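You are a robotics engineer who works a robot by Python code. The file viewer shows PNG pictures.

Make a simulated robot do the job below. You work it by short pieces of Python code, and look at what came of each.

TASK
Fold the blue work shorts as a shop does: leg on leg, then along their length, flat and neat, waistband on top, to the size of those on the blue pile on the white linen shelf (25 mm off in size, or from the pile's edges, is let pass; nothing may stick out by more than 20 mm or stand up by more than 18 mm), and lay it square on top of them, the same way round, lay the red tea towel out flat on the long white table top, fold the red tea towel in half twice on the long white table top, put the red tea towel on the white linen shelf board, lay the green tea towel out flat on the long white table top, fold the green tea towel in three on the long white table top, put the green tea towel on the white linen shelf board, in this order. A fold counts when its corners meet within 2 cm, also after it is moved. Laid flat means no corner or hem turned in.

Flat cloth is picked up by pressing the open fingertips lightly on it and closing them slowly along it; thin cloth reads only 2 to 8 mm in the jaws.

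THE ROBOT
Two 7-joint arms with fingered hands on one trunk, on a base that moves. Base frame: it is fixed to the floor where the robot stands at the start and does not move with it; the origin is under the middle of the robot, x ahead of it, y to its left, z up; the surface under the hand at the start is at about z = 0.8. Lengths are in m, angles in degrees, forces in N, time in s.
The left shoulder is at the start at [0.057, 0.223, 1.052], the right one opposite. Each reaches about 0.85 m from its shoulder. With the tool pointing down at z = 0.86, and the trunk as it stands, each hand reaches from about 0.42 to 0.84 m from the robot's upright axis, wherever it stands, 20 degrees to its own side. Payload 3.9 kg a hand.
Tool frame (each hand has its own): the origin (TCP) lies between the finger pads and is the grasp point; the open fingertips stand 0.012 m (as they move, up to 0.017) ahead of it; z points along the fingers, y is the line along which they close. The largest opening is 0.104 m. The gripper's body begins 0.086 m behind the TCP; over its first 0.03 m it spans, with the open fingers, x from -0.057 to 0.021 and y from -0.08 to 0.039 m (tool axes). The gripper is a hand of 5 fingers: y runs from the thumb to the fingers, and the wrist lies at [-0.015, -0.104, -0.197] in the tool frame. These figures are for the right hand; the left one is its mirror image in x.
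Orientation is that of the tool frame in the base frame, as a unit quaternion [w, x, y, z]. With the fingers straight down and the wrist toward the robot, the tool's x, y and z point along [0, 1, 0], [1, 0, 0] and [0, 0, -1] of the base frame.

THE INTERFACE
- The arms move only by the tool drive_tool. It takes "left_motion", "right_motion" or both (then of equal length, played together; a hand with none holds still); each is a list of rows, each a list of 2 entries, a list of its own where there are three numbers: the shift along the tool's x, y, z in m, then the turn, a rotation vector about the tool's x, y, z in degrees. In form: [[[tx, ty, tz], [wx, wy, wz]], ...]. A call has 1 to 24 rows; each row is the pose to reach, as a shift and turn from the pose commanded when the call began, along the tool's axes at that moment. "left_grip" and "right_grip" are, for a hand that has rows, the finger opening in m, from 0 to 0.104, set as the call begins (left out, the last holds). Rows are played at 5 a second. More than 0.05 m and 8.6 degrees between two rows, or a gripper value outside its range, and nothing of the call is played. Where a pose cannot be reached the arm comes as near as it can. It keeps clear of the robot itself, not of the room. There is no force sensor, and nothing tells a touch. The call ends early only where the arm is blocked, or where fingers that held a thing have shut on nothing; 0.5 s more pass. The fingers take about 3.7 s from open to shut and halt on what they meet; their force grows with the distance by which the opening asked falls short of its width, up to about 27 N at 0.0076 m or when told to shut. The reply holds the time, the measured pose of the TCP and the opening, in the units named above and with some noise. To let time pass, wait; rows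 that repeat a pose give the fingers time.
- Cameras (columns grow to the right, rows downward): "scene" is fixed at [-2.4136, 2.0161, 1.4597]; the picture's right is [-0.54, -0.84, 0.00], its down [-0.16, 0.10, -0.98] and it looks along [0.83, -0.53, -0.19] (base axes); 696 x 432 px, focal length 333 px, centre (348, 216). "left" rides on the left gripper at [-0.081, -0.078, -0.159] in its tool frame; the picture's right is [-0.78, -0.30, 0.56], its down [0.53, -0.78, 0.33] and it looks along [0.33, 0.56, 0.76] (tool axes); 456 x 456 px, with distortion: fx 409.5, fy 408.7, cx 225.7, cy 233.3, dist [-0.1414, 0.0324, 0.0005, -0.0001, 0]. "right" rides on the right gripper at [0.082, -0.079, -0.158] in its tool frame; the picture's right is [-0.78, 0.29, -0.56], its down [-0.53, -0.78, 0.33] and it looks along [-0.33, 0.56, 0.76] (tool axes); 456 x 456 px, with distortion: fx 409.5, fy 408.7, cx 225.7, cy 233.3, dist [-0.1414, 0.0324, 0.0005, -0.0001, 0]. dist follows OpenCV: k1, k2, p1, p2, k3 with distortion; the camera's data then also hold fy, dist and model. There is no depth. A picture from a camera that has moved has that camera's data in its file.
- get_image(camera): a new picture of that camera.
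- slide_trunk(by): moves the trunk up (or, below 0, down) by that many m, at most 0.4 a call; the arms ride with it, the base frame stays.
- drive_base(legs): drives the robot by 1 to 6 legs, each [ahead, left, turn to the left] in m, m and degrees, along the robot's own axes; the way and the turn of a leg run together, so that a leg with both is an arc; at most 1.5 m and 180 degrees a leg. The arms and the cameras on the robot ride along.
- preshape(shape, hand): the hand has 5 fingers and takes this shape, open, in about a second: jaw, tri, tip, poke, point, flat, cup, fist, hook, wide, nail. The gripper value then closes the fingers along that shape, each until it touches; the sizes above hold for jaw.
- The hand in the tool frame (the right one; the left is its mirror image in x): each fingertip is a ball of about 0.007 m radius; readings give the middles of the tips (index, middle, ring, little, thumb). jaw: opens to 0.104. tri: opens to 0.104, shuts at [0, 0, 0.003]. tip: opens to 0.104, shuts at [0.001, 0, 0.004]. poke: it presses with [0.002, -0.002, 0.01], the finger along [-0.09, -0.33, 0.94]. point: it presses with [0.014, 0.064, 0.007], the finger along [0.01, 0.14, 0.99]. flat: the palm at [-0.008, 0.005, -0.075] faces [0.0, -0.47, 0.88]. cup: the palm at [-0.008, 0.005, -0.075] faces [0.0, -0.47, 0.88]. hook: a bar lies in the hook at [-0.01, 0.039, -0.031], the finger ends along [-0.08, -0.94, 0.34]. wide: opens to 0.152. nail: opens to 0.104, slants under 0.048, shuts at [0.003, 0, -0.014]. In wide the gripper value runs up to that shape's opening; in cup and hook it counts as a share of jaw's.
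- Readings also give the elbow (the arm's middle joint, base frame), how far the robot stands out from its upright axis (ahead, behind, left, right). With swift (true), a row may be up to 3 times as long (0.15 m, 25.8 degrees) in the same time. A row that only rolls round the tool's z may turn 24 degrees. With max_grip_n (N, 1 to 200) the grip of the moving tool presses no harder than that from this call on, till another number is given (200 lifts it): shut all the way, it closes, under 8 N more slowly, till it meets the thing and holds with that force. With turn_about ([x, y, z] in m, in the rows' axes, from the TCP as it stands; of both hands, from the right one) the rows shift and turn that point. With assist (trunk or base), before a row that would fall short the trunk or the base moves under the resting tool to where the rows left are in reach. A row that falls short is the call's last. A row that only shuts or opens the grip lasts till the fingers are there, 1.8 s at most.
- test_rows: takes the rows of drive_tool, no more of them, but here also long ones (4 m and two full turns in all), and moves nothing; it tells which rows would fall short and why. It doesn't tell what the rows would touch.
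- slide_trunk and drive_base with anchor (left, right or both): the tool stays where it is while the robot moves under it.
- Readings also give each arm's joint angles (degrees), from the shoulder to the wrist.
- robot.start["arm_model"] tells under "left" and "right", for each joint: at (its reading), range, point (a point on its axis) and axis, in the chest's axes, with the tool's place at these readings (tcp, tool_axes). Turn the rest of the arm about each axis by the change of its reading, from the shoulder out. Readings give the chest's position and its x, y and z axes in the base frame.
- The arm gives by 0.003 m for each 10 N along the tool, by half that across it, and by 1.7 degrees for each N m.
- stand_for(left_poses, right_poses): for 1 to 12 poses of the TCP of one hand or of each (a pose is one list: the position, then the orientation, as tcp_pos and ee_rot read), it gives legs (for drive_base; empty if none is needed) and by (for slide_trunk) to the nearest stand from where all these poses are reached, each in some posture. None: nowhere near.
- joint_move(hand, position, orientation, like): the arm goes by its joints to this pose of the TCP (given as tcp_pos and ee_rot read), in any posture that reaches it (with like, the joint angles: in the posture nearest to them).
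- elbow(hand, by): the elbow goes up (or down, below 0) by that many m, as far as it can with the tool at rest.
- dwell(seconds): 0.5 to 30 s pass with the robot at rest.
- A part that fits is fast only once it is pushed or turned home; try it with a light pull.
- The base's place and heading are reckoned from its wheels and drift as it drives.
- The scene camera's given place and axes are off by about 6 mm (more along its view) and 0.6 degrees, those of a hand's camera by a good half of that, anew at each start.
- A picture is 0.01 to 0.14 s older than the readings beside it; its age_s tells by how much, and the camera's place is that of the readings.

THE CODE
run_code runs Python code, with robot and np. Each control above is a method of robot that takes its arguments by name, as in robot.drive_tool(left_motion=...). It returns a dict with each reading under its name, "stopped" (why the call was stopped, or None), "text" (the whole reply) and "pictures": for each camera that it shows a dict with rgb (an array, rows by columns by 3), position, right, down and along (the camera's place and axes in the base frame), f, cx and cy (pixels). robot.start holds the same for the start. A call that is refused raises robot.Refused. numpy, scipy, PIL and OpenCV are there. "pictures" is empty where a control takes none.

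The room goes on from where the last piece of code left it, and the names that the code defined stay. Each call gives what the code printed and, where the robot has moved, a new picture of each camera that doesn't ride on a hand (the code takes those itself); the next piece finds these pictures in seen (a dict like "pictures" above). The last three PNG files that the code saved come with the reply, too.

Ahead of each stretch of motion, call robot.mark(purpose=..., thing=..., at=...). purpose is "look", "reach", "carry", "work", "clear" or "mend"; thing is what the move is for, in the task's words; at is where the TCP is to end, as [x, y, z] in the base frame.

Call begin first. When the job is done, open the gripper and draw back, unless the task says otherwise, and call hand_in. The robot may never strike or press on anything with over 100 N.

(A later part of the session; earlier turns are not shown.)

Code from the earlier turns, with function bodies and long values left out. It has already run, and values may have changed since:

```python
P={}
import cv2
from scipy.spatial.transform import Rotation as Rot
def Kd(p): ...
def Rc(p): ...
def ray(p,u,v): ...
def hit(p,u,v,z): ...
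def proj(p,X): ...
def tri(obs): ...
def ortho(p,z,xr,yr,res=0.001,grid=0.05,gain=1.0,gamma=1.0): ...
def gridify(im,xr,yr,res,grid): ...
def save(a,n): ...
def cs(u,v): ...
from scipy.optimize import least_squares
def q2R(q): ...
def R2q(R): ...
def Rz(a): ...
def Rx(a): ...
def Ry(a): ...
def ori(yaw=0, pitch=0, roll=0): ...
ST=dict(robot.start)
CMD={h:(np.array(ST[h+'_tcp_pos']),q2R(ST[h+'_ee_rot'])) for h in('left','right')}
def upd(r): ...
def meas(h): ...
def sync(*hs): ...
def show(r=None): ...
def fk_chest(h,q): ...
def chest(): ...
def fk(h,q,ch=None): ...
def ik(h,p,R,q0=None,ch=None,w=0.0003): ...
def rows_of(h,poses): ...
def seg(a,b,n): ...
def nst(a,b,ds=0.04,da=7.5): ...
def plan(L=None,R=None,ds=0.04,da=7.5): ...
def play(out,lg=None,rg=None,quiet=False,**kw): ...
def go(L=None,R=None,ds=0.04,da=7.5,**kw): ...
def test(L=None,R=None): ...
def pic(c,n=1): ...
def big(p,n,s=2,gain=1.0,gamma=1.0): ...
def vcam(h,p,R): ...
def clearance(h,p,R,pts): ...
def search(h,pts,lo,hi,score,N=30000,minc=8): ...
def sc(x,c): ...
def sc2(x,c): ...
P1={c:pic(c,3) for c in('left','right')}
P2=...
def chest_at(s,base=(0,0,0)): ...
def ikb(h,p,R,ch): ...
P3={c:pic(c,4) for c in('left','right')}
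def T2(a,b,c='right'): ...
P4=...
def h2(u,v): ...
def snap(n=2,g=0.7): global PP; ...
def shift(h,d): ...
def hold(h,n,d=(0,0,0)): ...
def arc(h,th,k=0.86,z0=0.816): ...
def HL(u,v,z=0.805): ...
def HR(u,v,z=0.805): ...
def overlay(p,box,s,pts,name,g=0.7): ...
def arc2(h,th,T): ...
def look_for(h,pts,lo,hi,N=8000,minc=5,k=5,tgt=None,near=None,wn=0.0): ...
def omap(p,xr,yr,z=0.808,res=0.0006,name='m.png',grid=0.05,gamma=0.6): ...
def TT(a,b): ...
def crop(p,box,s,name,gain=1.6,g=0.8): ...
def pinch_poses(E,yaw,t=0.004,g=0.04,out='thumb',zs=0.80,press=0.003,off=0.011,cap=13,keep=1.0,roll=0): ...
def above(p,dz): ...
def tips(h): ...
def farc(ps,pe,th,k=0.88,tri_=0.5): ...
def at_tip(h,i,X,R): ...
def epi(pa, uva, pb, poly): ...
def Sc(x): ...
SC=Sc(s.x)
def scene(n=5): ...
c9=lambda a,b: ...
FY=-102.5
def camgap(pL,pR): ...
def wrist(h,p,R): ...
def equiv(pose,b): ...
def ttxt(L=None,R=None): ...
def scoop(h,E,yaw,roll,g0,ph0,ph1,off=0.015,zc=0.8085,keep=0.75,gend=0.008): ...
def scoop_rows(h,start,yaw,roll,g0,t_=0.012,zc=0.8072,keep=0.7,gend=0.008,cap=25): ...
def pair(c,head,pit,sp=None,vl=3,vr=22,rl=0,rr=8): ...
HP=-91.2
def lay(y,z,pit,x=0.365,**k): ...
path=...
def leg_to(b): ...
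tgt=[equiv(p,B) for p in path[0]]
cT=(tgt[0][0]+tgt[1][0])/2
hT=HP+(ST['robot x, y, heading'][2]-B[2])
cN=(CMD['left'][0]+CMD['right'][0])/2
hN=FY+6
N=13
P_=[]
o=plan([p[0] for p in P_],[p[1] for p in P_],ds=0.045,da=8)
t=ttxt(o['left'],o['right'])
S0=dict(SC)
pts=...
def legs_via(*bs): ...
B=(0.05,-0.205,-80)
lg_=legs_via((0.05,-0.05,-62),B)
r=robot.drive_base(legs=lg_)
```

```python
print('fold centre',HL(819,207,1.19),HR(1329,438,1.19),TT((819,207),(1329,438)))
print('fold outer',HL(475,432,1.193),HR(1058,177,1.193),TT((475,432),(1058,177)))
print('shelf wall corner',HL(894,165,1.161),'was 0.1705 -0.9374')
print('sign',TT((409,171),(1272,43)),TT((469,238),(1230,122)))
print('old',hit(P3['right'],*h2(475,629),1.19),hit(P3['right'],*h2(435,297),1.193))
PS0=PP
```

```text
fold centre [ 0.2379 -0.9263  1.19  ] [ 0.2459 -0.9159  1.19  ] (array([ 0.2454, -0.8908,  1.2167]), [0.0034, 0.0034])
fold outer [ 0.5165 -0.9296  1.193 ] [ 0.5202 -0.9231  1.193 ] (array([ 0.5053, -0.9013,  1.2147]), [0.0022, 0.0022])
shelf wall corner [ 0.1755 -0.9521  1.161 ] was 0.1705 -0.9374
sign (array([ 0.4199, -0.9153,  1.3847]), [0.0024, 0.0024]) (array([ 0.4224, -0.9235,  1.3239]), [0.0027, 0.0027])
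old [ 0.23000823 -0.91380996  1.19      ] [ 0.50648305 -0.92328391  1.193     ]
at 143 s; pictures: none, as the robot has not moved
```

```python
def sub(p,uv,w=3):
    g=cv2.cvtColor(p['rgb'],cv2.COLOR_RGB2GRAY).astype(np.float32)
    c=np.array([[h2(*uv)]],np.float32);c0=c.copy()
    cv2.cornerSubPix(g,c,(w,w),(-1,-1),(3,30,0.01))
    return c[0,0] if np.linalg.norm(c-c0)<1.5 else c0[0,0]
TR=[([(P,'left',674,289),(P,'right',118,153),(P1,'left',735,377),(P1,'right',76,257),(P3,'left',68,321)],0.805),
([(P,'left',777,539),(P1,'left',827,593),(P4,'left',340,118)],0.805),
([(P,'left',807,616),(P1,'left',851,658),(P2,'left',343,516),(P3,'left',320,510),(P4,'left',365,194)],0.805),
([(P2,'left',558,673),(P3,'left',557,687),(P4,'left',557,775)],0.805),
([(P,'right',397,521),(P1,'right',314,568),(P2,'left',429,66),(P3,'left',415,17),(P4,'right',624,97)],None),
([(P,'right',184,867),(P1,'right',125,857),(P2,'left',720,241),(P3,'left',738,205)],None),
([(P,'right',250,631),(P1,'right',186,665),(P2,'left',537,192),(P3,'left',533,153),(P4,'right',427,240)],0.807),
([(P,'right',50,474),(P1,'right',19,539),(P2,'left',417,356),(P3,'left',402,334)],0.806),
([(P2,'right',163,289),(P3,'right',240,251),(P1,'right',741,872)],None),
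([(P2,'right',61,827),(P3,'right',134,853)],None),([(P2,'right',448,54),(P3,'right',534,11)],None),
([(PS0,'left',819,207),(PS0,'right',1329-912,438)],1.19),([(PS0,'left',409,171),(PS0,'right',1272-912,43)],None),([(PS0,'left',469,238),(PS0,'right',1230-912,122)],None),
([(PS0,'left',643,304),(PS0,'right',1215-912,313)],1.165)]
TRs=[([(d[h],h,sub(d[h],(a,b))) for d,h,a,b in t],z) for t,z in TR]
def corr(p,x):
    M=Rc(p);c=dict(p);c['position']=np.array(p['position'])+M.T@x[3:6]
    M2=Rot.from_rotvec(x[:3]).as_matrix()@M;c['right'],c['down'],c['along']=M2;return c
X0=np.array([tri([(p,*uv) for p,h,uv in t])[0] for t,z in TRs])
def res(v):
    X=v[12:].reshape(-1,3);cx={'left':v[:6],'right':v[6:12]};out=[]
    for (t,z),Xi in zip(TRs,X):
        for p,h,uv in t: out+=list((proj(corr(p,cx[h]),Xi)[0]-uv)/0.7)
        if z: out.append((Xi[2]-z)/0.003)
    out+=list(v[:3]/0.005)+list(v[3:6]/0.0025)+list(v[6:9]/0.005)+list(v[9:12]/0.0025)
    return np.array(out)
v0=np.r_[np.zeros(12),X0.ravel()];s=least_squares(res,v0,loss='soft_l1')
print(np.sqrt(np.mean(res(v0)**2)),np.sqrt(np.mean(s.fun**2)));v=s.x
print('left',np.degrees(v[:3]).round(2),(v[3:6]*1000).round(1),'right',np.degrees(v[6:9]).round(2),(v[9:12]*1000).round(1));print(v[12:].reshape(-1,3).round(4))
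CAL={'left':v[:6],'right':v[6:12]}
```

```text
2.43394942471177 0.6011092050878983
left [-0.19 -0.17 -0.16] [2.2 2.1 1.3] right [ 0.14 -0.27 -0.15] [5.2 1.3 3.3]
[[ 0.9509  0.1042  0.8055]
 [ 0.67    0.1484  0.8033]
 [ 0.6025  0.1593  0.8031]
 [ 0.3248  0.2036  0.8054]
 [ 0.752  -0.3461  0.8184]
 [ 0.367  -0.2865  0.8115]
 [ 0.5735 -0.2579  0.8072]
 [ 0.6078 -0.0327  0.8054]
 [ 0.5201 -0.7222  1.2021]
 [ 0.1801 -0.6058  1.1606]
 [ 0.7143 -0.9656  1.312 ]
 [ 0.2373 -0.9187  1.1923]
 [ 0.4247 -0.9509  1.3688]
 [ 0.4244 -0.9499  1.3087]
 [ 0.3666 -0.9661  1.1676]]
at 143 s; pictures: none, as the robot has not moved
```

```python
_pic=pic
def pic(c,n=1):
    p=_pic(c,n);return corr(p,CAL[c]) if c in CAL else p
PP={h:corr(PS0[h],CAL[h]) for h in('left','right')};PS=PP
print('fold centre',HL(819,207,1.191),HR(1329,438,1.191),'fold outer',HL(475,432,1.191),HR(1058,177,1.191),'shelf corner',HL(894,165,1.161))
C2=corr(P2['right'],CAL['right']);C3=corr(P3['right'],CAL['right'])
old={}
for nm,a,b,z in [('shelf near',(61,827),(134,853),1.161),('shelf wall',(399,685),(472,686),1.161),('wb outer',(93,431),(169,406),1.188),('wb centre',(132,729),(213,742),1.188),('hem top',(163,289),(240,251),1.183),('hem low',(172,266),(249,228),1.17),('fold centre',(397,628),(475,629),1.191),('fold outer',(358,322),(435,297),1.191)]:
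    old[nm]=(hit(C2,*h2(*a),z)+hit(C3,*h2(*b),z))/2;print(nm,old[nm].round(4),tri([(C2,*h2(*a)),(C3,*h2(*b))])[0].round(4))
```

```text
fold centre [ 0.2363 -0.9204  1.191 ] [ 0.2381 -0.9201  1.191 ] fold outer [ 0.5132 -0.9283  1.191 ] [ 0.514  -0.9319  1.191 ] shelf corner [ 0.1738 -0.947   1.161 ]
shelf near [ 0.1815 -0.6054  1.161 ] [ 0.1816 -0.6053  1.1613]
shelf wall [ 0.1641 -0.9496  1.161 ] [ 0.1656 -0.9456  1.1643]
wb outer [ 0.4274 -0.6632  1.188 ] [ 0.4279 -0.6665  1.183 ]
wb centre [ 0.2328 -0.6534  1.188 ] [ 0.233  -0.653   1.1887]
hem top [ 0.5258 -0.7388  1.183 ] [ 0.5249 -0.7365  1.1857]
hem low [ 0.5477 -0.7608  1.17  ] [ 0.5429 -0.7494  1.1832]
fold centre [ 0.2254 -0.9252  1.191 ] [ 0.2267 -0.9205  1.1947]
fold outer [ 0.5041 -0.9394  1.191 ] [ 0.5016 -0.9273  1.2002]
at 143 s; pictures: none, as the robot has not moved
```

```python
HP=-91.0
def lay(y,z,pit,x=0.370,**k):
    return pair((x+(y+0.877)*np.tan(np.radians(1.0)),y,z),HP,pit,**{**dict(vl=0,vr=16,rl=0,rr=6),**k})
path=[lay(-0.595,1.405,11),lay(-0.615,1.385,10),lay(-0.665,1.36,8),lay(-0.76,1.30,8),lay(-0.83,1.258,12)]
fin=[lay(-0.86,1.24,15),lay(-0.877,1.226,17)]
o=plan([p[0] for p in path],[p[1] for p in path],ds=0.018);t=ttxt([p[0] for p in path+fin],[p[1] for p in path+fin]);print(t,len(o['left']))
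if t.startswith('every'):
    play(o);snap(1);print(ST['left_elbow'],ST['right_elbow'])
```

```text
every row is in reach 22
t 150.6 stop None base [0.0523, -0.2039, -79.8] chest [0.0524, -0.1807, 1.2686] trunk [-0.383, 0.008]
  left [ 0.4777 -0.8325  1.2585] err [-0.0003 -0.0006  0.0005] 0.4 gap 0.0 q [91.4, 34.9, -54.2, 55.6, 65.0, -71.1, 3.2]
  right [ 0.2641 -0.8286  1.2579] err [ 0.0005 -0.0005 -0.0001] 0.3 gap 0.0 q [109.3, -3.2, -93.0, 50.4, 72.4, -63.6, 56.7]
[0.497, -0.42, 1.287] [-0.071, -0.552, 1.376]
at 151 s; pictures: scene, h.png
```

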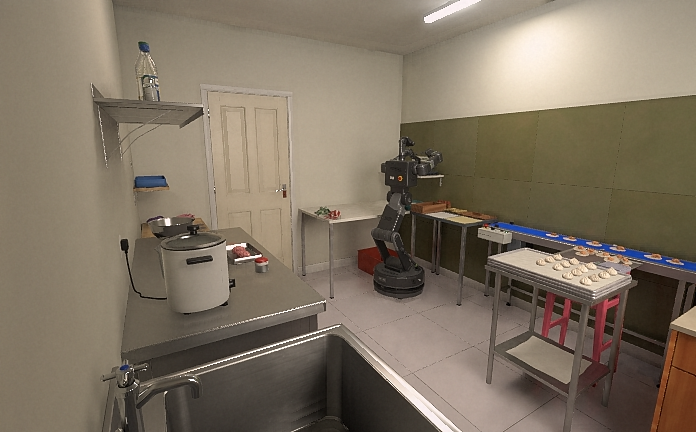

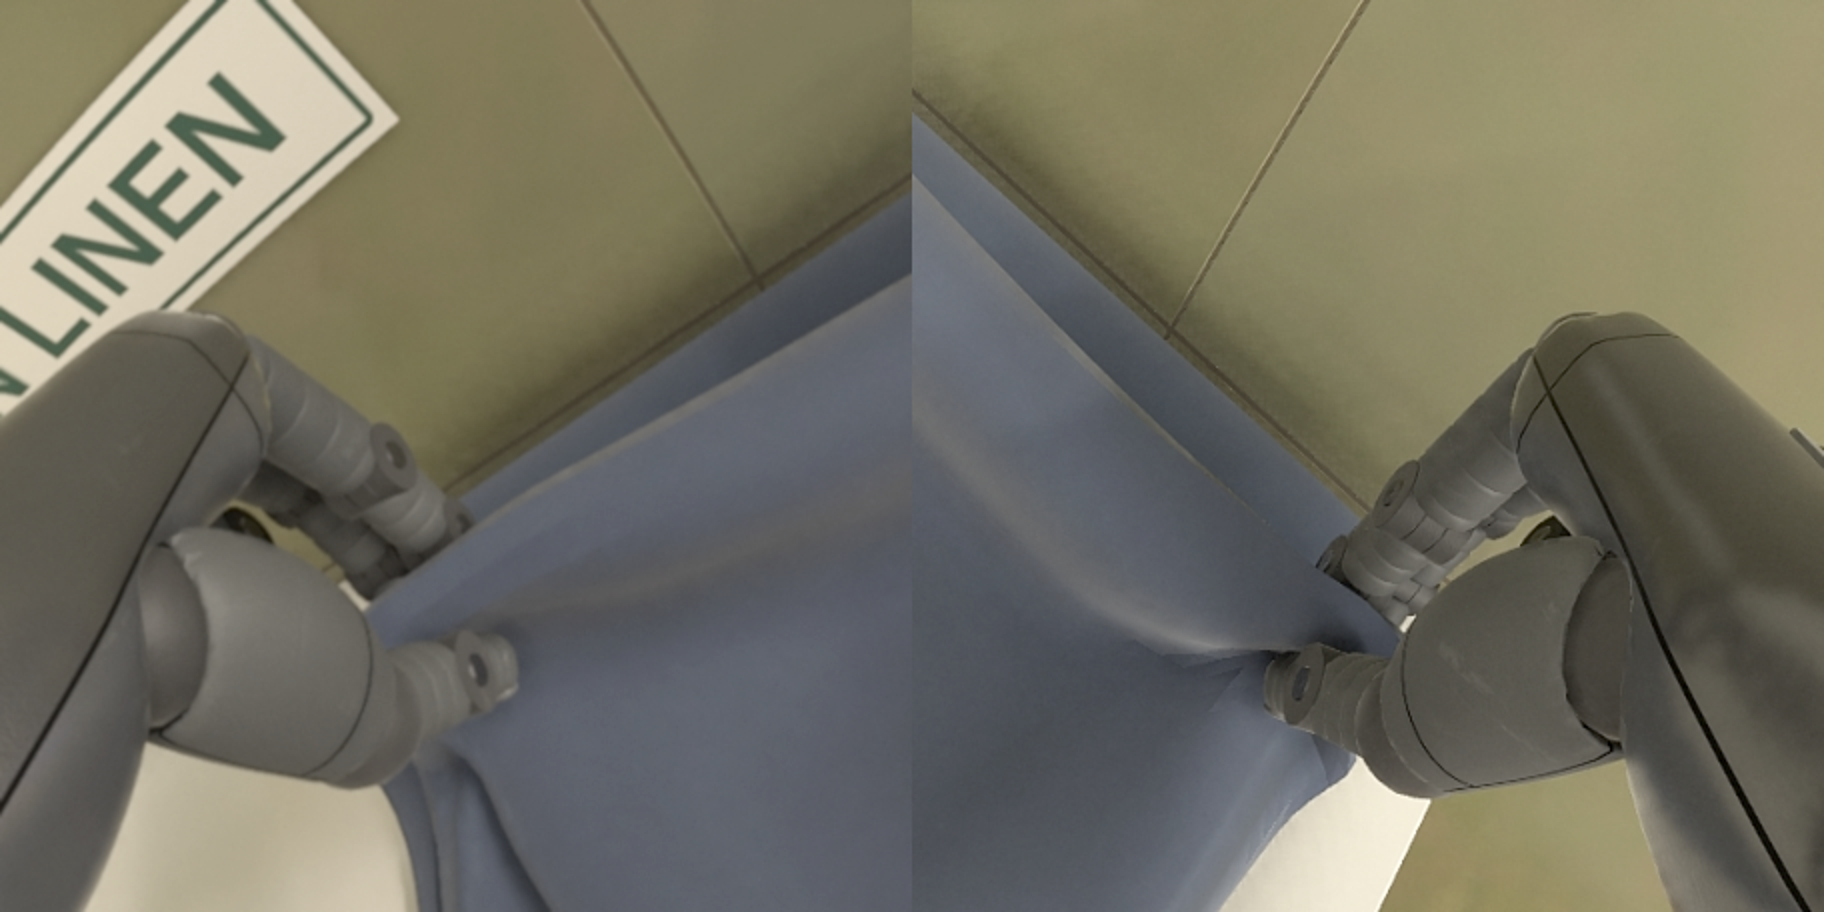

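```python
r_=ray(SC,315+420/12-.5,160+540/12-.5);o_=SC['position']
t_=(np.array([0.57,-0.01])-o_[:2])@r_[:2]/(r_[:2]@r_[:2]);print('bottom when hanging',o_+r_*t_,'TCP z 1.0755')
# fold edge silhouette in the tool frame: distance of the ray from the TCP in the y-z plane
for h,uv in [('left',(475,528)),('left',(560,478)),('right',(1315-912,568)),('right',(1250-912,505))]:
    p,R=meas(h);o_=R.T@(PP[h]['position']-p);d=R.T@ray(PP[h],*h2(*uv))
    print(h,[(o_+d*(z-o_[2])/d[2]).round(3).tolist() for z in(-0.02,-0.03,-0.04,-0.05)])
print(HR(1220,905,1.205),HR(1300,800,1.215),HL(410,905,1.2),HL(550,905,1.21))
```

```text
bottom when hanging [0.60397256 0.04192793 0.85718315] TCP z 1.0755
left [[-0.023, 0.003, -0.02], [-0.028, -0.003, -0.03], [-0.032, -0.009, -0.04], [-0.036, -0.016, -0.05]]
left [[-0.044, 0.002, -0.02], [-0.047, -0.004, -0.03], [-0.05, -0.01, -0.04], [-0.053, -0.016, -0.05]]
right [[0.017, -0.005, -0.02], [0.021, -0.01, -0.03], [0.025, -0.015, -0.04], [0.03, -0.02, -0.05]]
right [[0.035, -0.0, -0.02], [0.038, -0.006, -0.03], [0.041, -0.011, -0.04], [0.044, -0.017, -0.05]]
[ 0.2373 -0.778   1.205 ] [ 0.2358 -0.8079  1.215 ] [ 0.5466 -0.7966  1.2   ] [ 0.4974 -0.7778  1.21  ]
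at 151 s; pictures: none, as the robot has not moved
```

```python
fin=[lay(-0.85,1.242,12,x=0.368),lay(-0.862,1.229,11,x=0.367)]
rel=lay(-0.877,1.235,11,x=0.367)
t=ttxt([p[0] for p in fin+[rel]],[p[1] for p in fin+[rel]]);print(t)
if t.startswith('every'):
    go([p[0] for p in fin],[p[1] for p in fin],ds=0.012)
    robot.mark(purpose='clear',thing='folded blue work shorts on the pile',at=[0.26,-0.85,1.33])
    play({'left':seg(CMD['left'],rel[0],10),'right':seg(CMD['right'],rel[1],10)},lg=0.066,rg=0.066)
    print(tips('left'),tips('right'));snap(1)
```

```text
every row is in reach
t 152.5 stop None base [0.0523, -0.2038, -79.8] chest [0.0521, -0.1787, 1.2686] trunk [-0.383, 0.008]
  left [ 0.4744 -0.8619  1.2313] err [-0.0001  0.002   0.0023] 0.2 gap 0.0 q [91.4, 28.5, -54.6, 43.7, 64.3, -67.0, -1.7]
  right [ 0.2606 -0.8584  1.2307] err [0.0006 0.0017 0.0017] 0.3 gap 0.0 q [105.2, -6.2, -92.5, 40.4, 72.5, -60.0, 49.7]
t 155.8 stop None base [0.0523, -0.2039, -79.8] chest [0.0522, -0.1807, 1.2686] trunk [-0.383, 0.008]
  left [ 0.4731 -0.8787  1.2359] err [-0.0011  0.0002  0.0009] 0.2 gap 0.0655 q [94.0, 24.1, -54.3, 34.7, 64.4, -65.4, -6.0]
  right [ 0.2577 -0.8746  1.235 ] err [-0.0021  0.0005  0.    ] 0.3 gap 0.0693 q [104.7, -9.0, -90.8, 32.2, 74.1, -59.3, 43.7]
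[[ 0.466  -0.918   1.2402]
 [ 0.4833 -0.9196  1.24  ]
 [ 0.5006 -0.9204  1.2432]
 [ 0.5143 -0.919   1.2563]
 [ 0.4739 -0.8392  1.2249]] [[ 0.275  -0.9113  1.2394]
 [ 0.2585 -0.9162  1.2373]
 [ 0.2418 -0.9216  1.2399]
 [ 0.2264 -0.9231  1.2501]
 [ 0.2474 -0.8352  1.2246]]
at 156 s; pictures: scene, h.png
```

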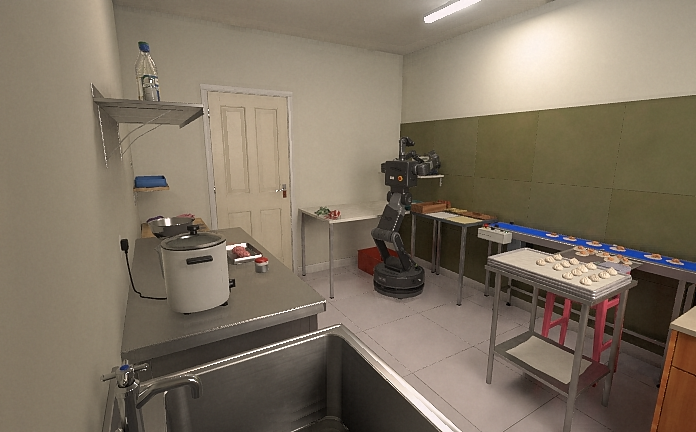

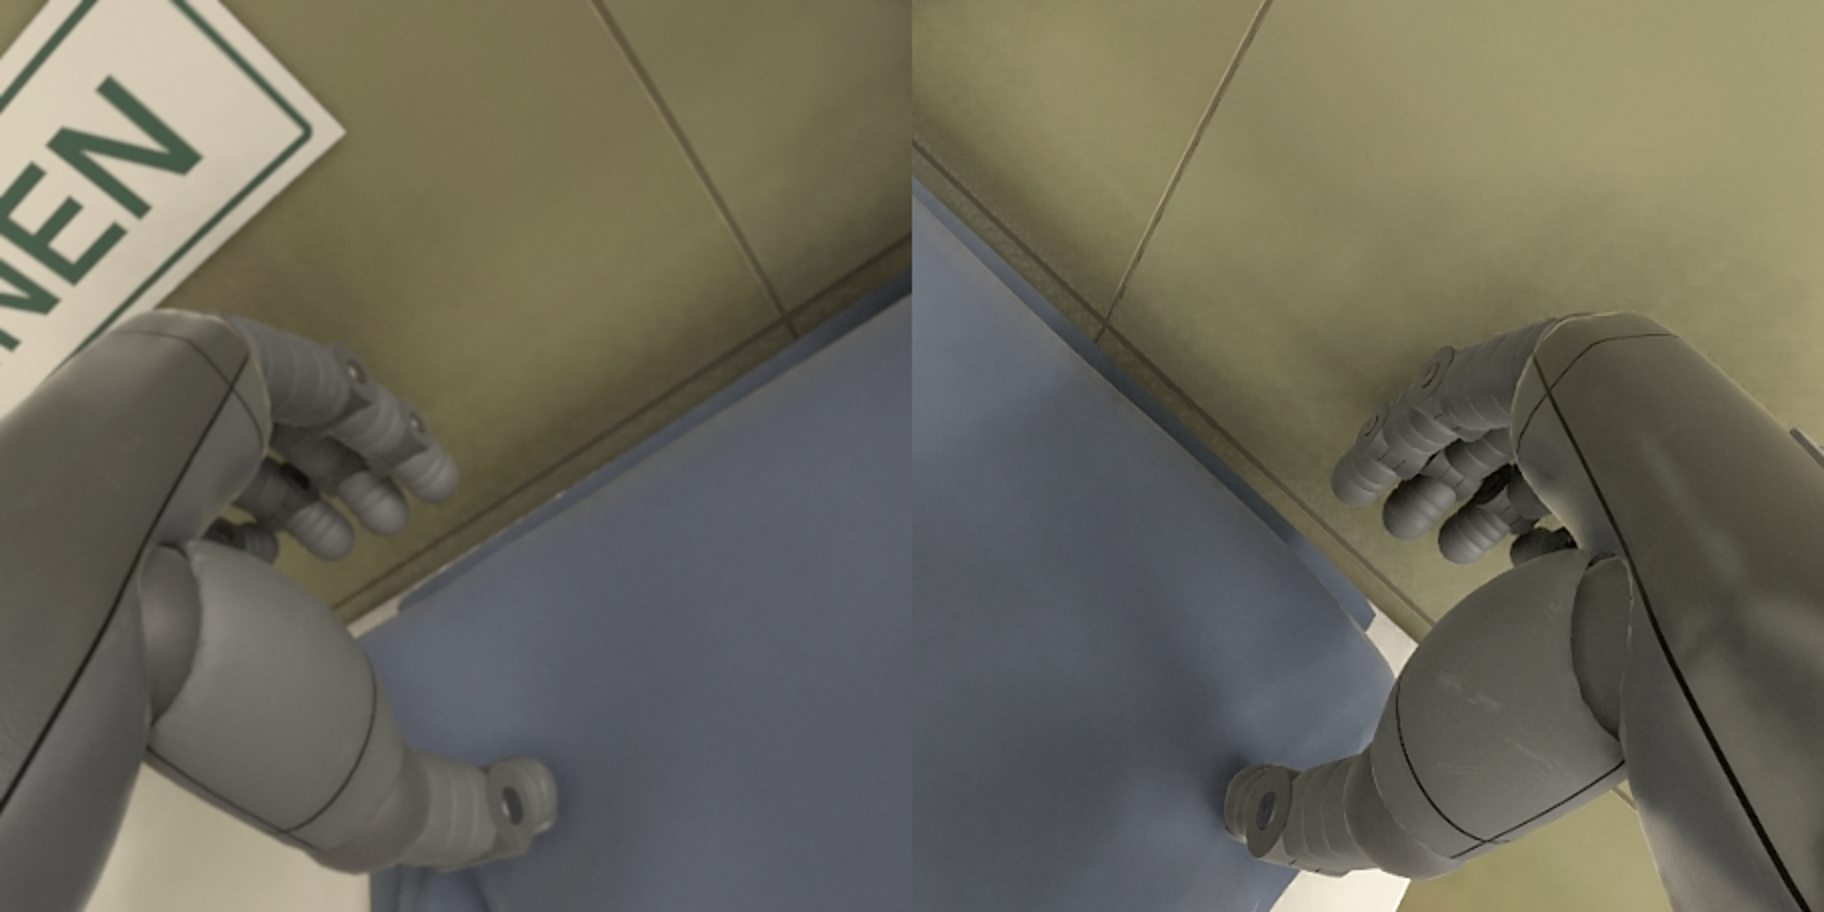

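```python
pts=[(0.23,-0.64,1.2),(0.23,-0.93,1.2),(0.52,-0.94,1.2),(0.555,-0.71,1.2),(0.44,-0.63,1.2)]
VL=look_for('left',pts,[0.35,-0.75,1.3,-140,-15,-15],[0.65,-0.5,1.6,-70,25,25],N=9000,minc=4,k=4)
VR=look_for('right',pts,[0.1,-0.75,1.3,-100,-15,-25],[0.35,-0.5,1.6,-20,25,15],N=9000,minc=4,k=4)
```

```text
0.638 [0.352, -0.571, 1.568, -90.0, -13.0, 0.0] 6 [ 154.   14. -125.   29.  133. -113.    3.] [ 0.27 -0.53  1.74]
0.635 [0.434, -0.564, 1.584, -83.0, -5.0, -15.0] 6 [ 150.   27. -100.   26.  113. -113.   11.] [ 0.39 -0.5   1.76]
0.609 [0.417, -0.528, 1.553, -96.0, -9.0, -2.0] 13 [ 155.   34. -105.   48.  119. -113.    5.] [ 0.35 -0.47  1.72]
0.603 [0.413, -0.556, 1.596, -112.0, 2.0, -0.0] 11 [ 149.   26.  -89.   28.  111. -113.  -15.] [ 0.37 -0.45  1.75]
77
0.598 [0.196, -0.582, 1.501, -70.0, -11.0, 13.0] 14 [ 135.   -0.  -71.   49.  103. -105.   56.] [ 0.22 -0.52  1.69]
0.583 [0.136, -0.681, 1.542, -43.0, -0.0, 10.0] 5 [ 137.   -7.  -66.    7.   99. -102.   -3.] [ 0.11 -0.59  1.71]
0.582 [0.217, -0.542, 1.523, -68.0, -9.0, 1.0] 7 [ 143.  -13.  -71.   34.   99. -112.   44.] [ 0.27 -0.46  1.69]
0.58 [0.197, -0.659, 1.476, -29.0, -6.0, -10.0] 16 [131.  -6. -69.  35.  96. -99.  -4.] [ 0.19 -0.53  1.62]
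249
at 156 s; pictures: none, as the robot has not moved
```

```python
sync()
best=[]
for h,cands in [('left',[((x,y,z),(yw,p_,r_)) for x in(0.52,0.56) for y in(-0.56,-0.62) for z in(1.46,1.52) for yw in(-130,-115,-100) for p_ in(-8,2) for r_ in(-20,-8,4)]),('right',[((x,y,z),(yw,p_,r_)) for x in(0.17,0.2) for y in(-0.58,-0.65) for z in(1.44,1.49) for yw in(-60,-45,-30) for p_ in(-8,0) for r_ in(-10,0,10)])]:
    c=sorted([(clearance(h,np.array(p),ori(*o),pts),p,o) for p,o in cands],key=lambda t:-t[0])[:12]
    c=[x for x in c if ik(h,np.array(x[1]),ori(*x[2]))[1]<0.001];print(c[:3]);best.append((np.array(c[0][1]),ori(*c[0][2])))
o=plan([shift('left',(0,0.004,0.045)),best[0]],[shift('right',(0,0.004,0.045)),best[1]],ds=[0.02,0.045]);t=ttxt(o['left'],o['right']);print(t)
if t.startswith('every'):
    play(o);snap(4)
    save(np.concatenate([ortho(PP[h],1.205,(0.17,0.62),(-0.99,-0.57),0.0005,0.05,gamma=0.7) for h in('left','right')],1),'m.png')
```

```text
[(np.float32(9.799999), (0.52, -0.56, 1.52), (-130, 2, 4)), (np.float32(9.0), (0.52, -0.56, 1.46), (-100, -8, -20)), (np.float32(4.0), (0.56, -0.56, 1.46), (-115, -8, -8))]
[(np.float32(19.0), (0.17, -0.65, 1.49), (-30, 0, -10)), (np.float32(18.975197), (0.2, -0.65, 1.49), (-30, -8, -10)), (np.float32(17.575197), (0.17, -0.65, 1.44), (-30, 0, -10))]
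every row is in reach
t 159.0 stop None base [0.0523, -0.2039, -79.8] chest [0.0521, -0.1788, 1.2685] trunk [-0.383, 0.008]
  left [ 0.5211 -0.5597  1.5195] err [ 0.0011  0.0003 -0.0005] 0.5 gap 0.0655 q [140.9, 38.0, -84.9, 27.9, 111.0, -115.2, -42.9]
  right [ 0.1706 -0.6488  1.489 ] err [ 0.0006  0.0012 -0.001 ] 0.3 gap 0.0693 q [131.0, 5.1, -71.5, 52.9, 99.5, -93.4, 4.7]
at 159 s; pictures: scene, h.png, m.png
```

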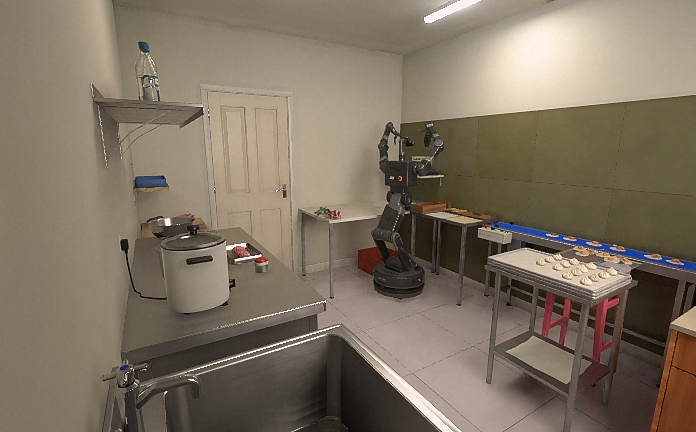

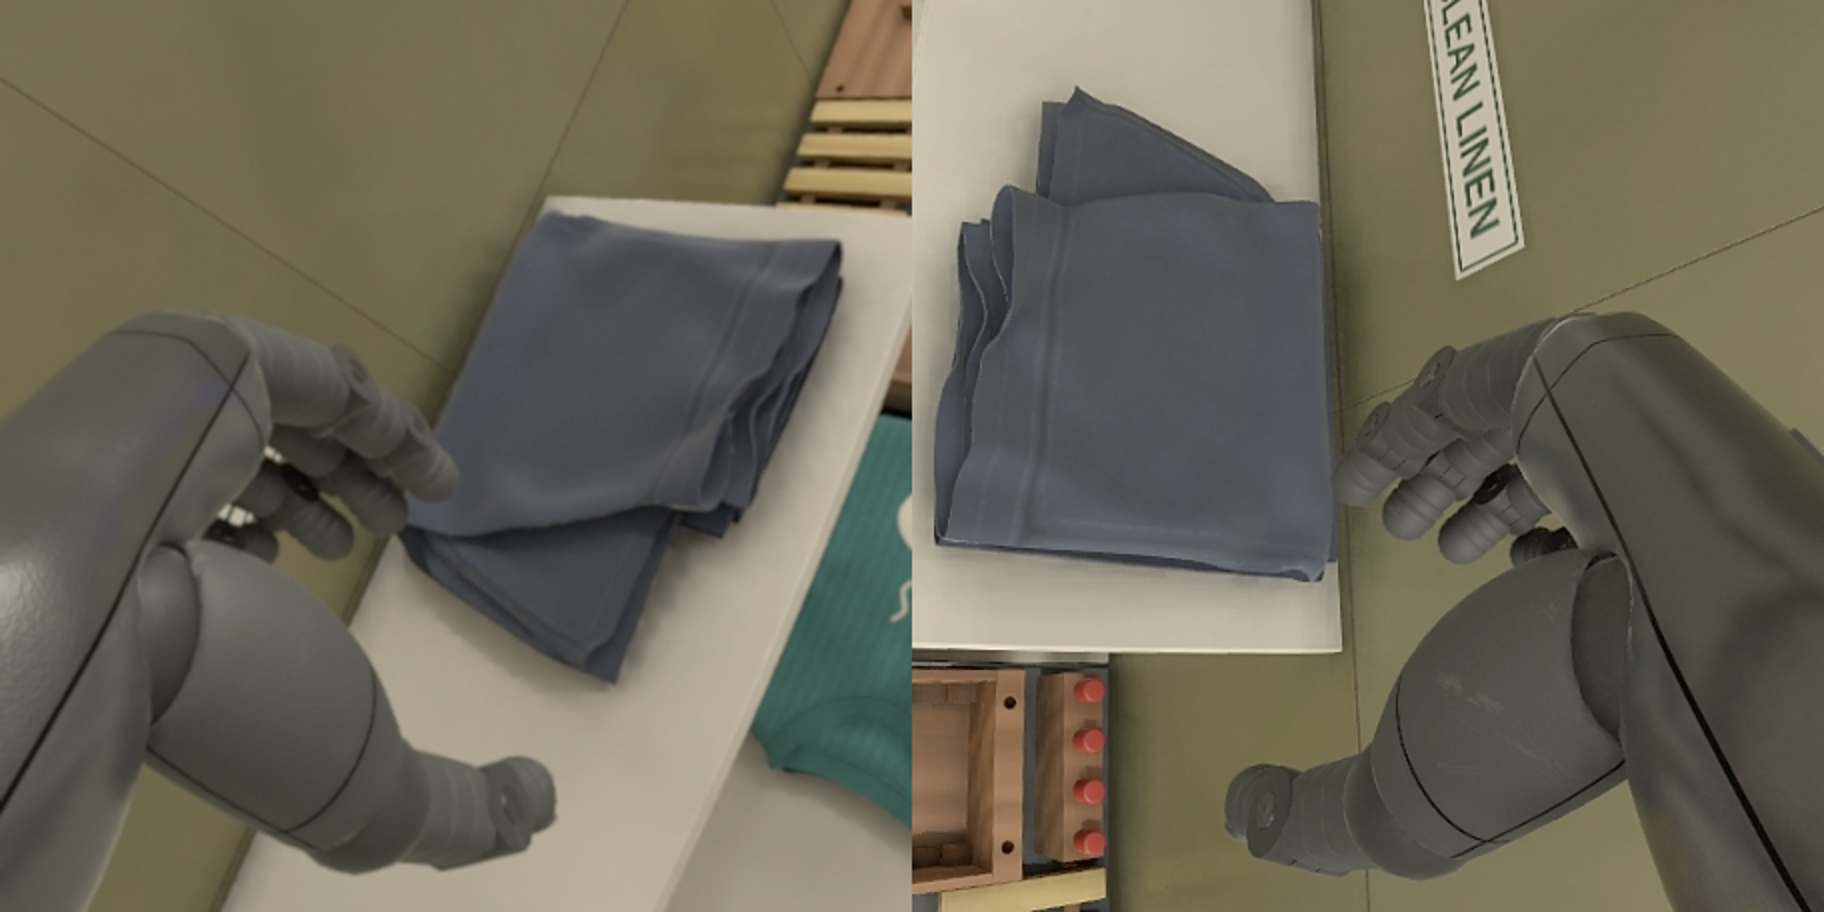

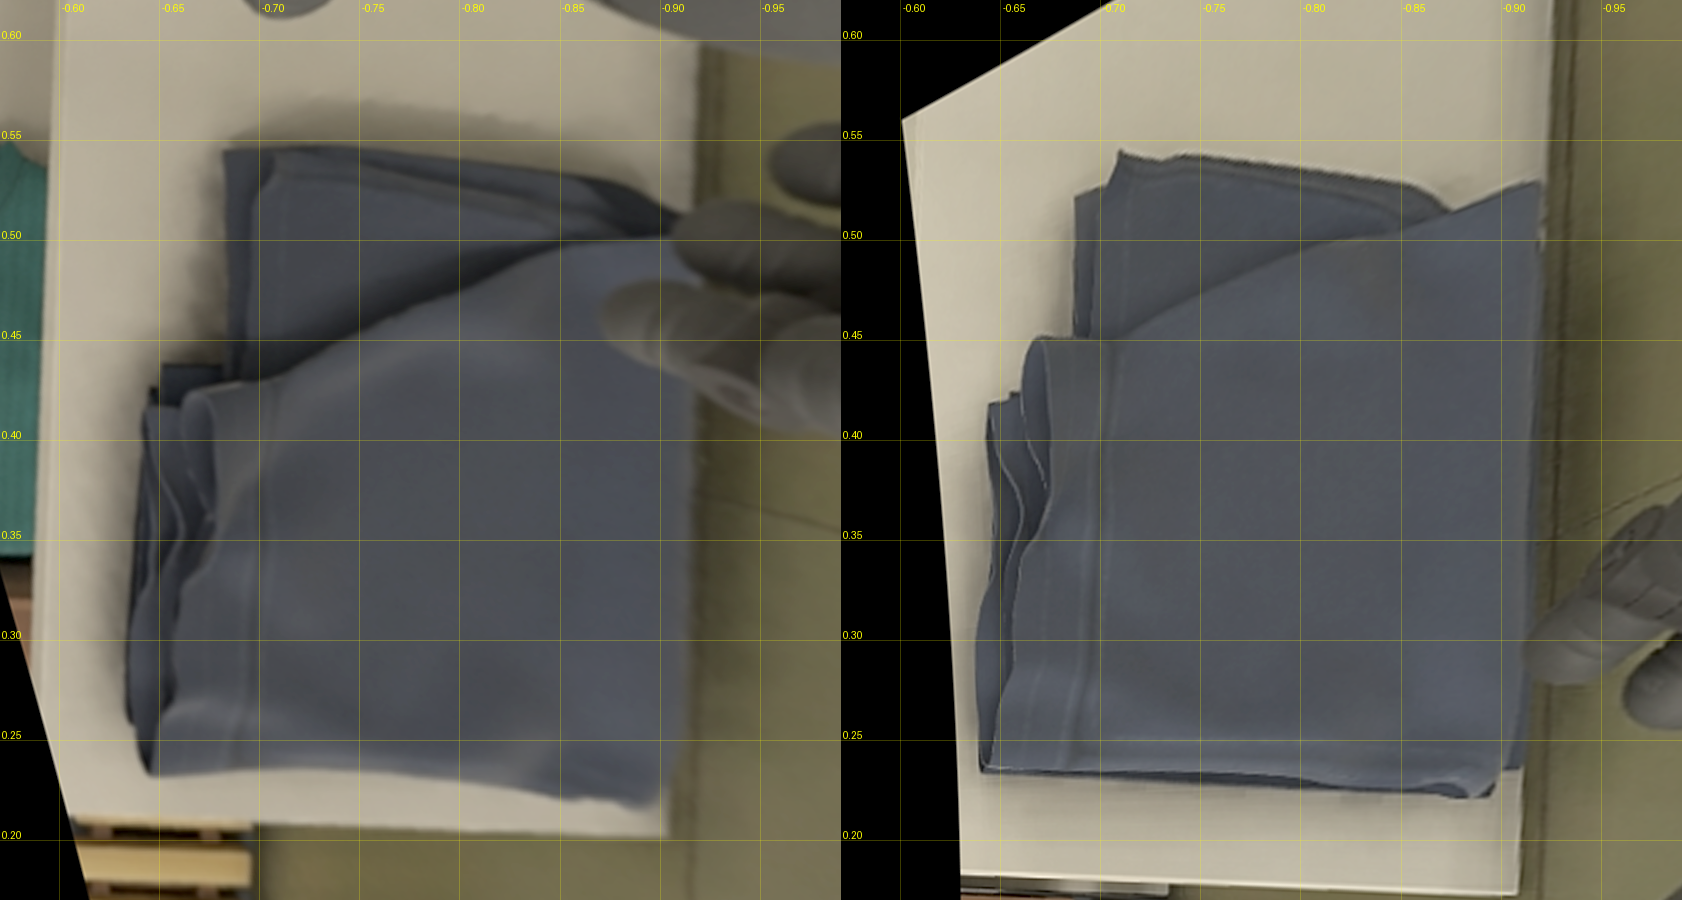

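```python
for nm,a,b in [('upper outer',(704,512),(1008,186)),('notch',(652,503),(1066,207)),('centre corner',(839,241),(946,539)),('seam centre',(773,241),(1017,538)),('lower outer',(741,505),(962,223)),('hem top',(587,650),(1077,87)),('hem bottom',(616,684),(1043,101)),('shelf wall',(548,196),(1342,651)),('fold centre',(549,212),(1318,580)),('dent',(728,412),(1003,322))]:
    print(nm,TT(a,b))
edgeL=[h2(*p) for p in [(704,512),(652,505),(600,513),(550,525),(500,533),(460,537),(430,533),(405,524)]]
for uv in [(1066,207),(1110,199),(1160,192),(1200,193),(1240,201),(1280,203),(1316,202)]: print(uv,epi(PP['right'],h2(uv[0]-912,uv[1]),PP['left'],edgeL) if False else '',end='')
def epi(pa,uva,pb,poly,z0=0.79,z1=0.89):
    best=None
    for z in np.arange(z0,z1,0.0005):
        X=hit(pa,*uva,z);q=proj(pb,X)[0]
        for a,b in zip(poly[:-1],poly[1:]):
            a=np.array(a);b=np.array(b);t=np.clip((q-a)@(b-a)/((b-a)@(b-a)),0,1);d=np.linalg.norm(a+t*(b-a)-q)
            if best is None or d<best[0]:best=(d,X)
    return best[1].round(4),round(float(best[0]),1)
print()
for uv in [(1066,207),(1110,199),(1160,192),(1200,193),(1240,201),(1280,203),(1316,202)]: print(uv,epi(PP['right'],h2(uv[0]-912,uv[1]),PP['left'],edgeL,1.17,1.27))
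crop(PP['right'],(0,30,230,310),5,'r.png',1.5,0.7);crop(PP['left'],(185,85,440,355),5,'l.png',1.7,0.7)
crop(scene(6),(405,160,455,190),24,'s.png',1.2,0.7)
```

```text
upper outer (array([ 0.4309, -0.6566,  1.2323]), [0.0024, 0.0024])
notch (array([ 0.4335, -0.6944,  1.2262]), [0.0022, 0.0022])
centre corner (array([ 0.2356, -0.6427,  1.2097]), [0.0008, 0.0008])
seam centre (array([ 0.2391, -0.6825,  1.2107]), [0.0026, 0.0026])
lower outer (array([ 0.416 , -0.6439,  1.2081]), [0.0011, 0.0011])
hem top (array([ 0.5325, -0.703 ,  1.2169]), [0.0014, 0.0014])
hem bottom (array([ 0.5473, -0.6974,  1.1753]), [0.0012, 0.0012])
shelf wall (array([ 0.1745, -0.945 ,  1.1637]), [0.0008, 0.0008])
fold centre (array([ 0.2212, -0.8873,  1.2106]), [0.0005, 0.0005])
dent (array([ 0.361 , -0.6717,  1.2092]), [0.0025, 0.0025])
(1066, 207) (1110, 199) (1160, 192) (1200, 193) (1240, 201) (1280, 203) (1316, 202) 
(1066, 207) (array([ 0.4364, -0.698 ,  1.2235]), 0.1)
(1110, 199) (array([ 0.4496, -0.7249,  1.227 ]), 0.1)
(1160, 192) (array([ 0.4685, -0.7609,  1.226 ]), 0.0)
(1200, 193) (array([ 0.4821, -0.7944,  1.2225]), 0.0)
(1240, 201) (array([ 0.4952, -0.8347,  1.214 ]), 0.0)
(1280, 203) (array([ 0.5024, -0.8675,  1.22  ]), 0.0)
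(1316, 202) (array([ 0.5039, -0.8905,  1.235 ]), 7.1)
at 159 s; pictures: r.png, l.png, s.png
```

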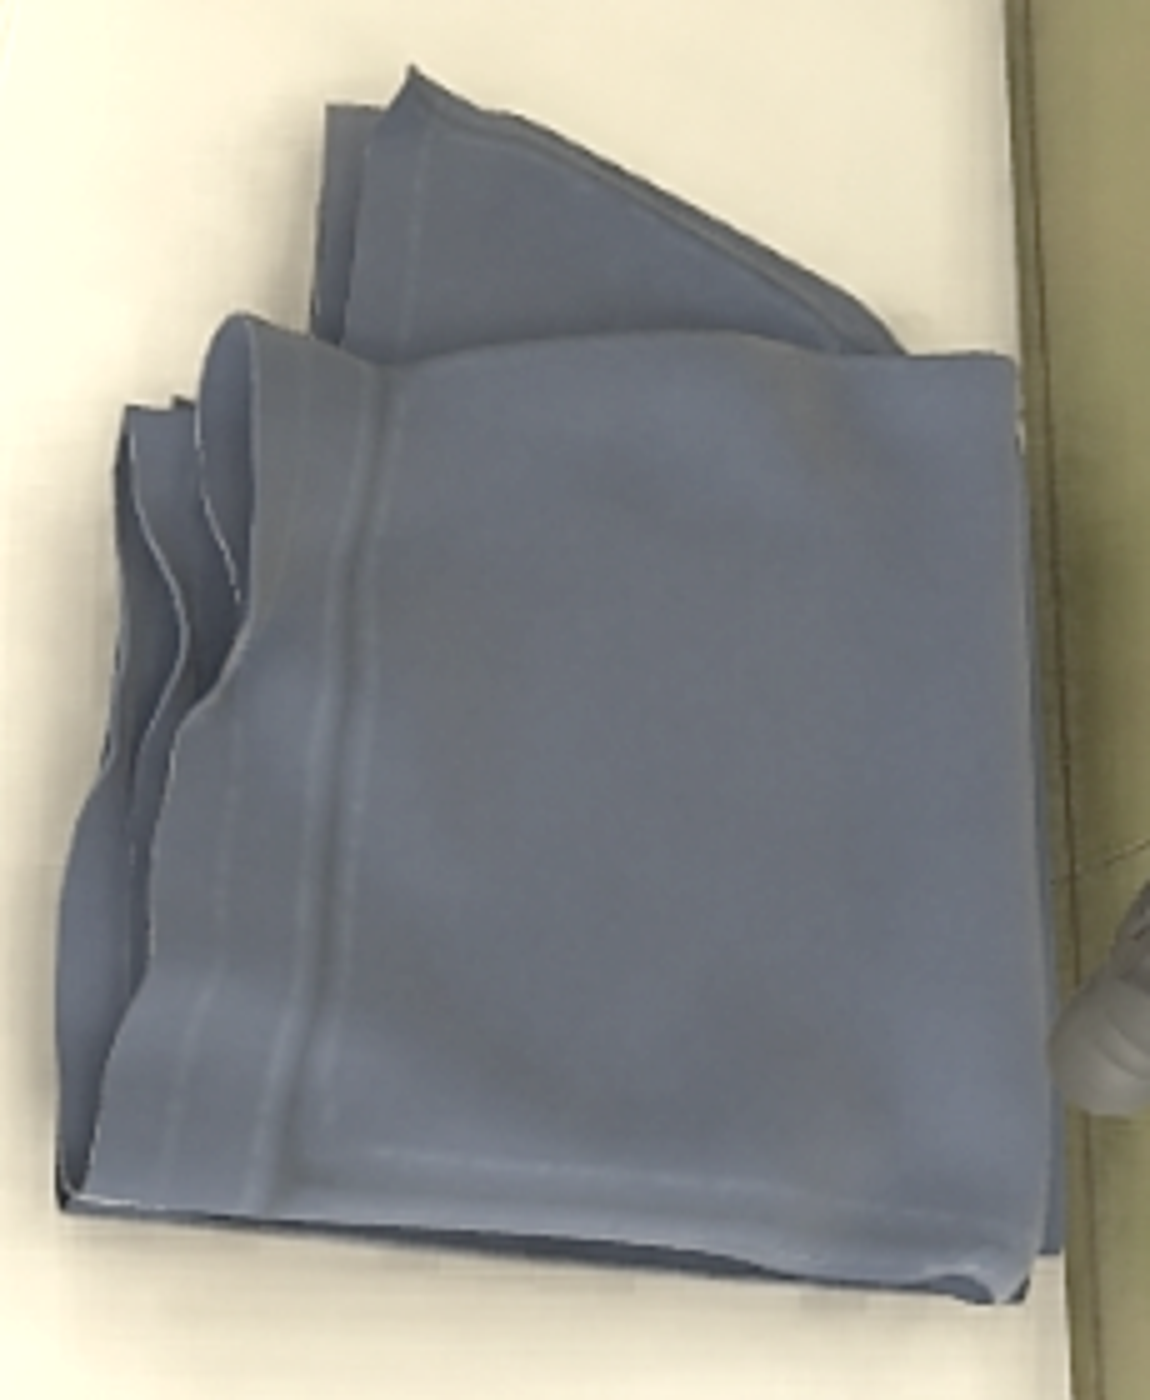

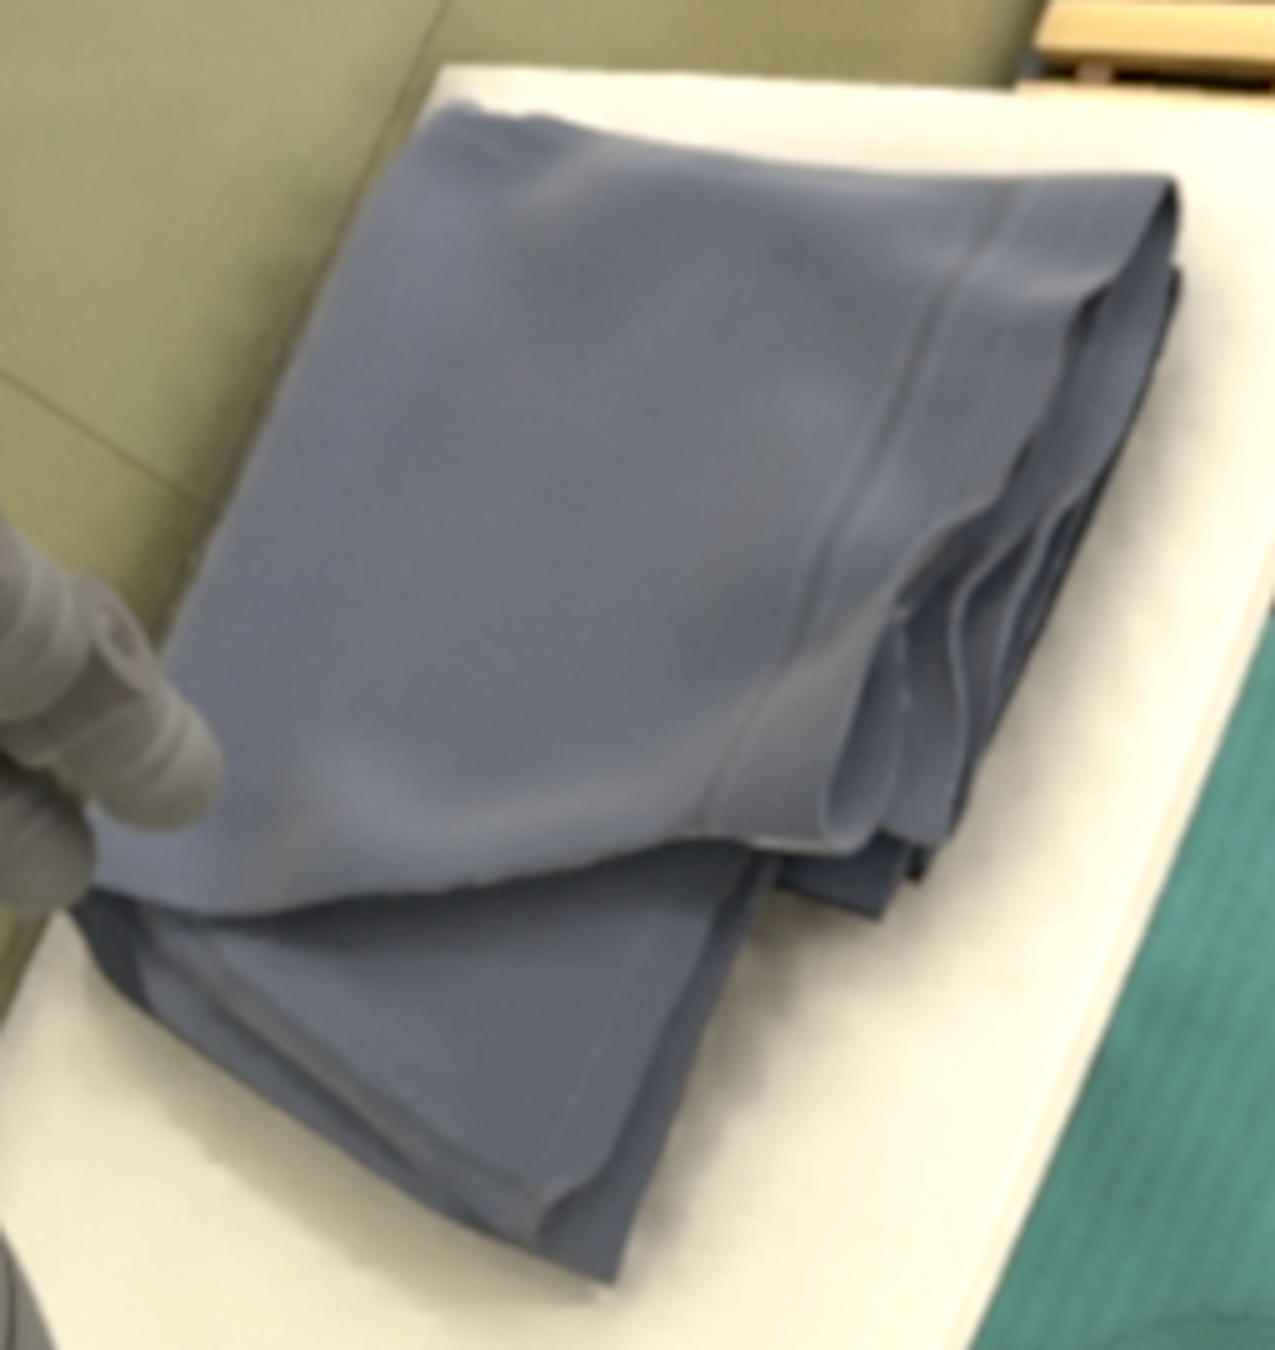

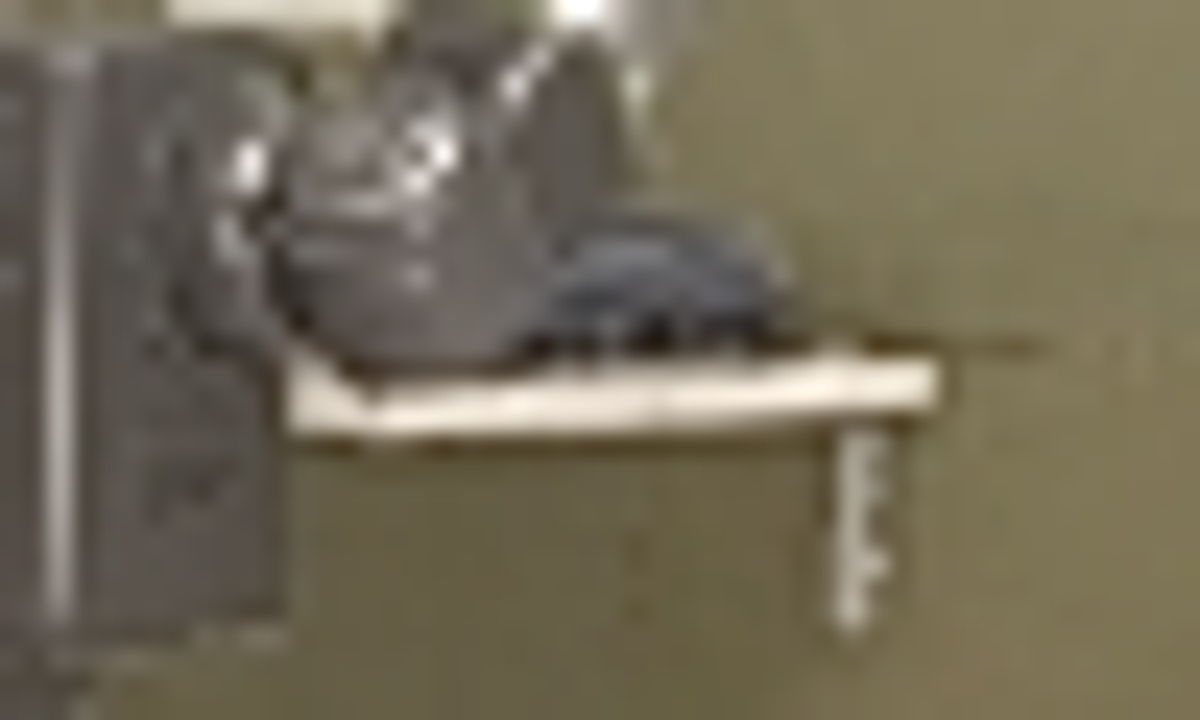

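```python
PV1=PP
for uv in [(1320,540),(1333,480),(1327,380),(1322,280),(1316,202)]:
    print(uv,[HR(*uv,z)[:2].tolist() for z in(1.21,1.22,1.23)])
for uv in [(540,218),(510,285),(475,350),(445,420)]:
    print(uv,[HL(*uv,z)[:2].tolist() for z in(1.21,1.22,1.23)])
Bn=(ST['robot x, y, heading'][0],ST['robot x, y, heading'][1],-101)
pk=(np.array([0.358,-0.885,1.21]),ori(-92,-5,0))
Rv=(np.array([0.12,-0.62,1.44]),ori(-38,0,-8));print(clearance('right',*Rv,pts))
L=[equiv(p,Bn) for p in [above(pk,0.1),pk,(pk[0]+[0,-0.008,0.008],pk[1])]]
print(ttxt(L,[equiv(Rv,Bn)]*3))
```

```text
(1320, 540) [[0.2491, -0.8917], [0.2469, -0.8829], [0.2446, -0.8741]]
(1333, 480) [[0.2938, -0.9085], [0.2905, -0.8993], [0.2872, -0.89]]
(1327, 380) [[0.3711, -0.9105], [0.3659, -0.9012], [0.3608, -0.892]]
(1322, 280) [[0.4552, -0.9137], [0.4481, -0.9043], [0.4409, -0.895]]
(1316, 202) [[0.526, -0.9139], [0.5172, -0.9046], [0.5083, -0.8952]]
(540, 218) [[0.2266, -0.8955], [0.2327, -0.8855], [0.2388, -0.8754]]
(510, 285) [[0.2901, -0.8971], [0.2948, -0.887], [0.2995, -0.8768]]
(475, 350) [[0.3506, -0.9049], [0.354, -0.8946], [0.3574, -0.8843]]
(445, 420) [[0.4134, -0.905], [0.4154, -0.8947], [0.4175, -0.8844]]
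-16.922278328686616
every row is in reach
at 159 s; pictures: scene
```

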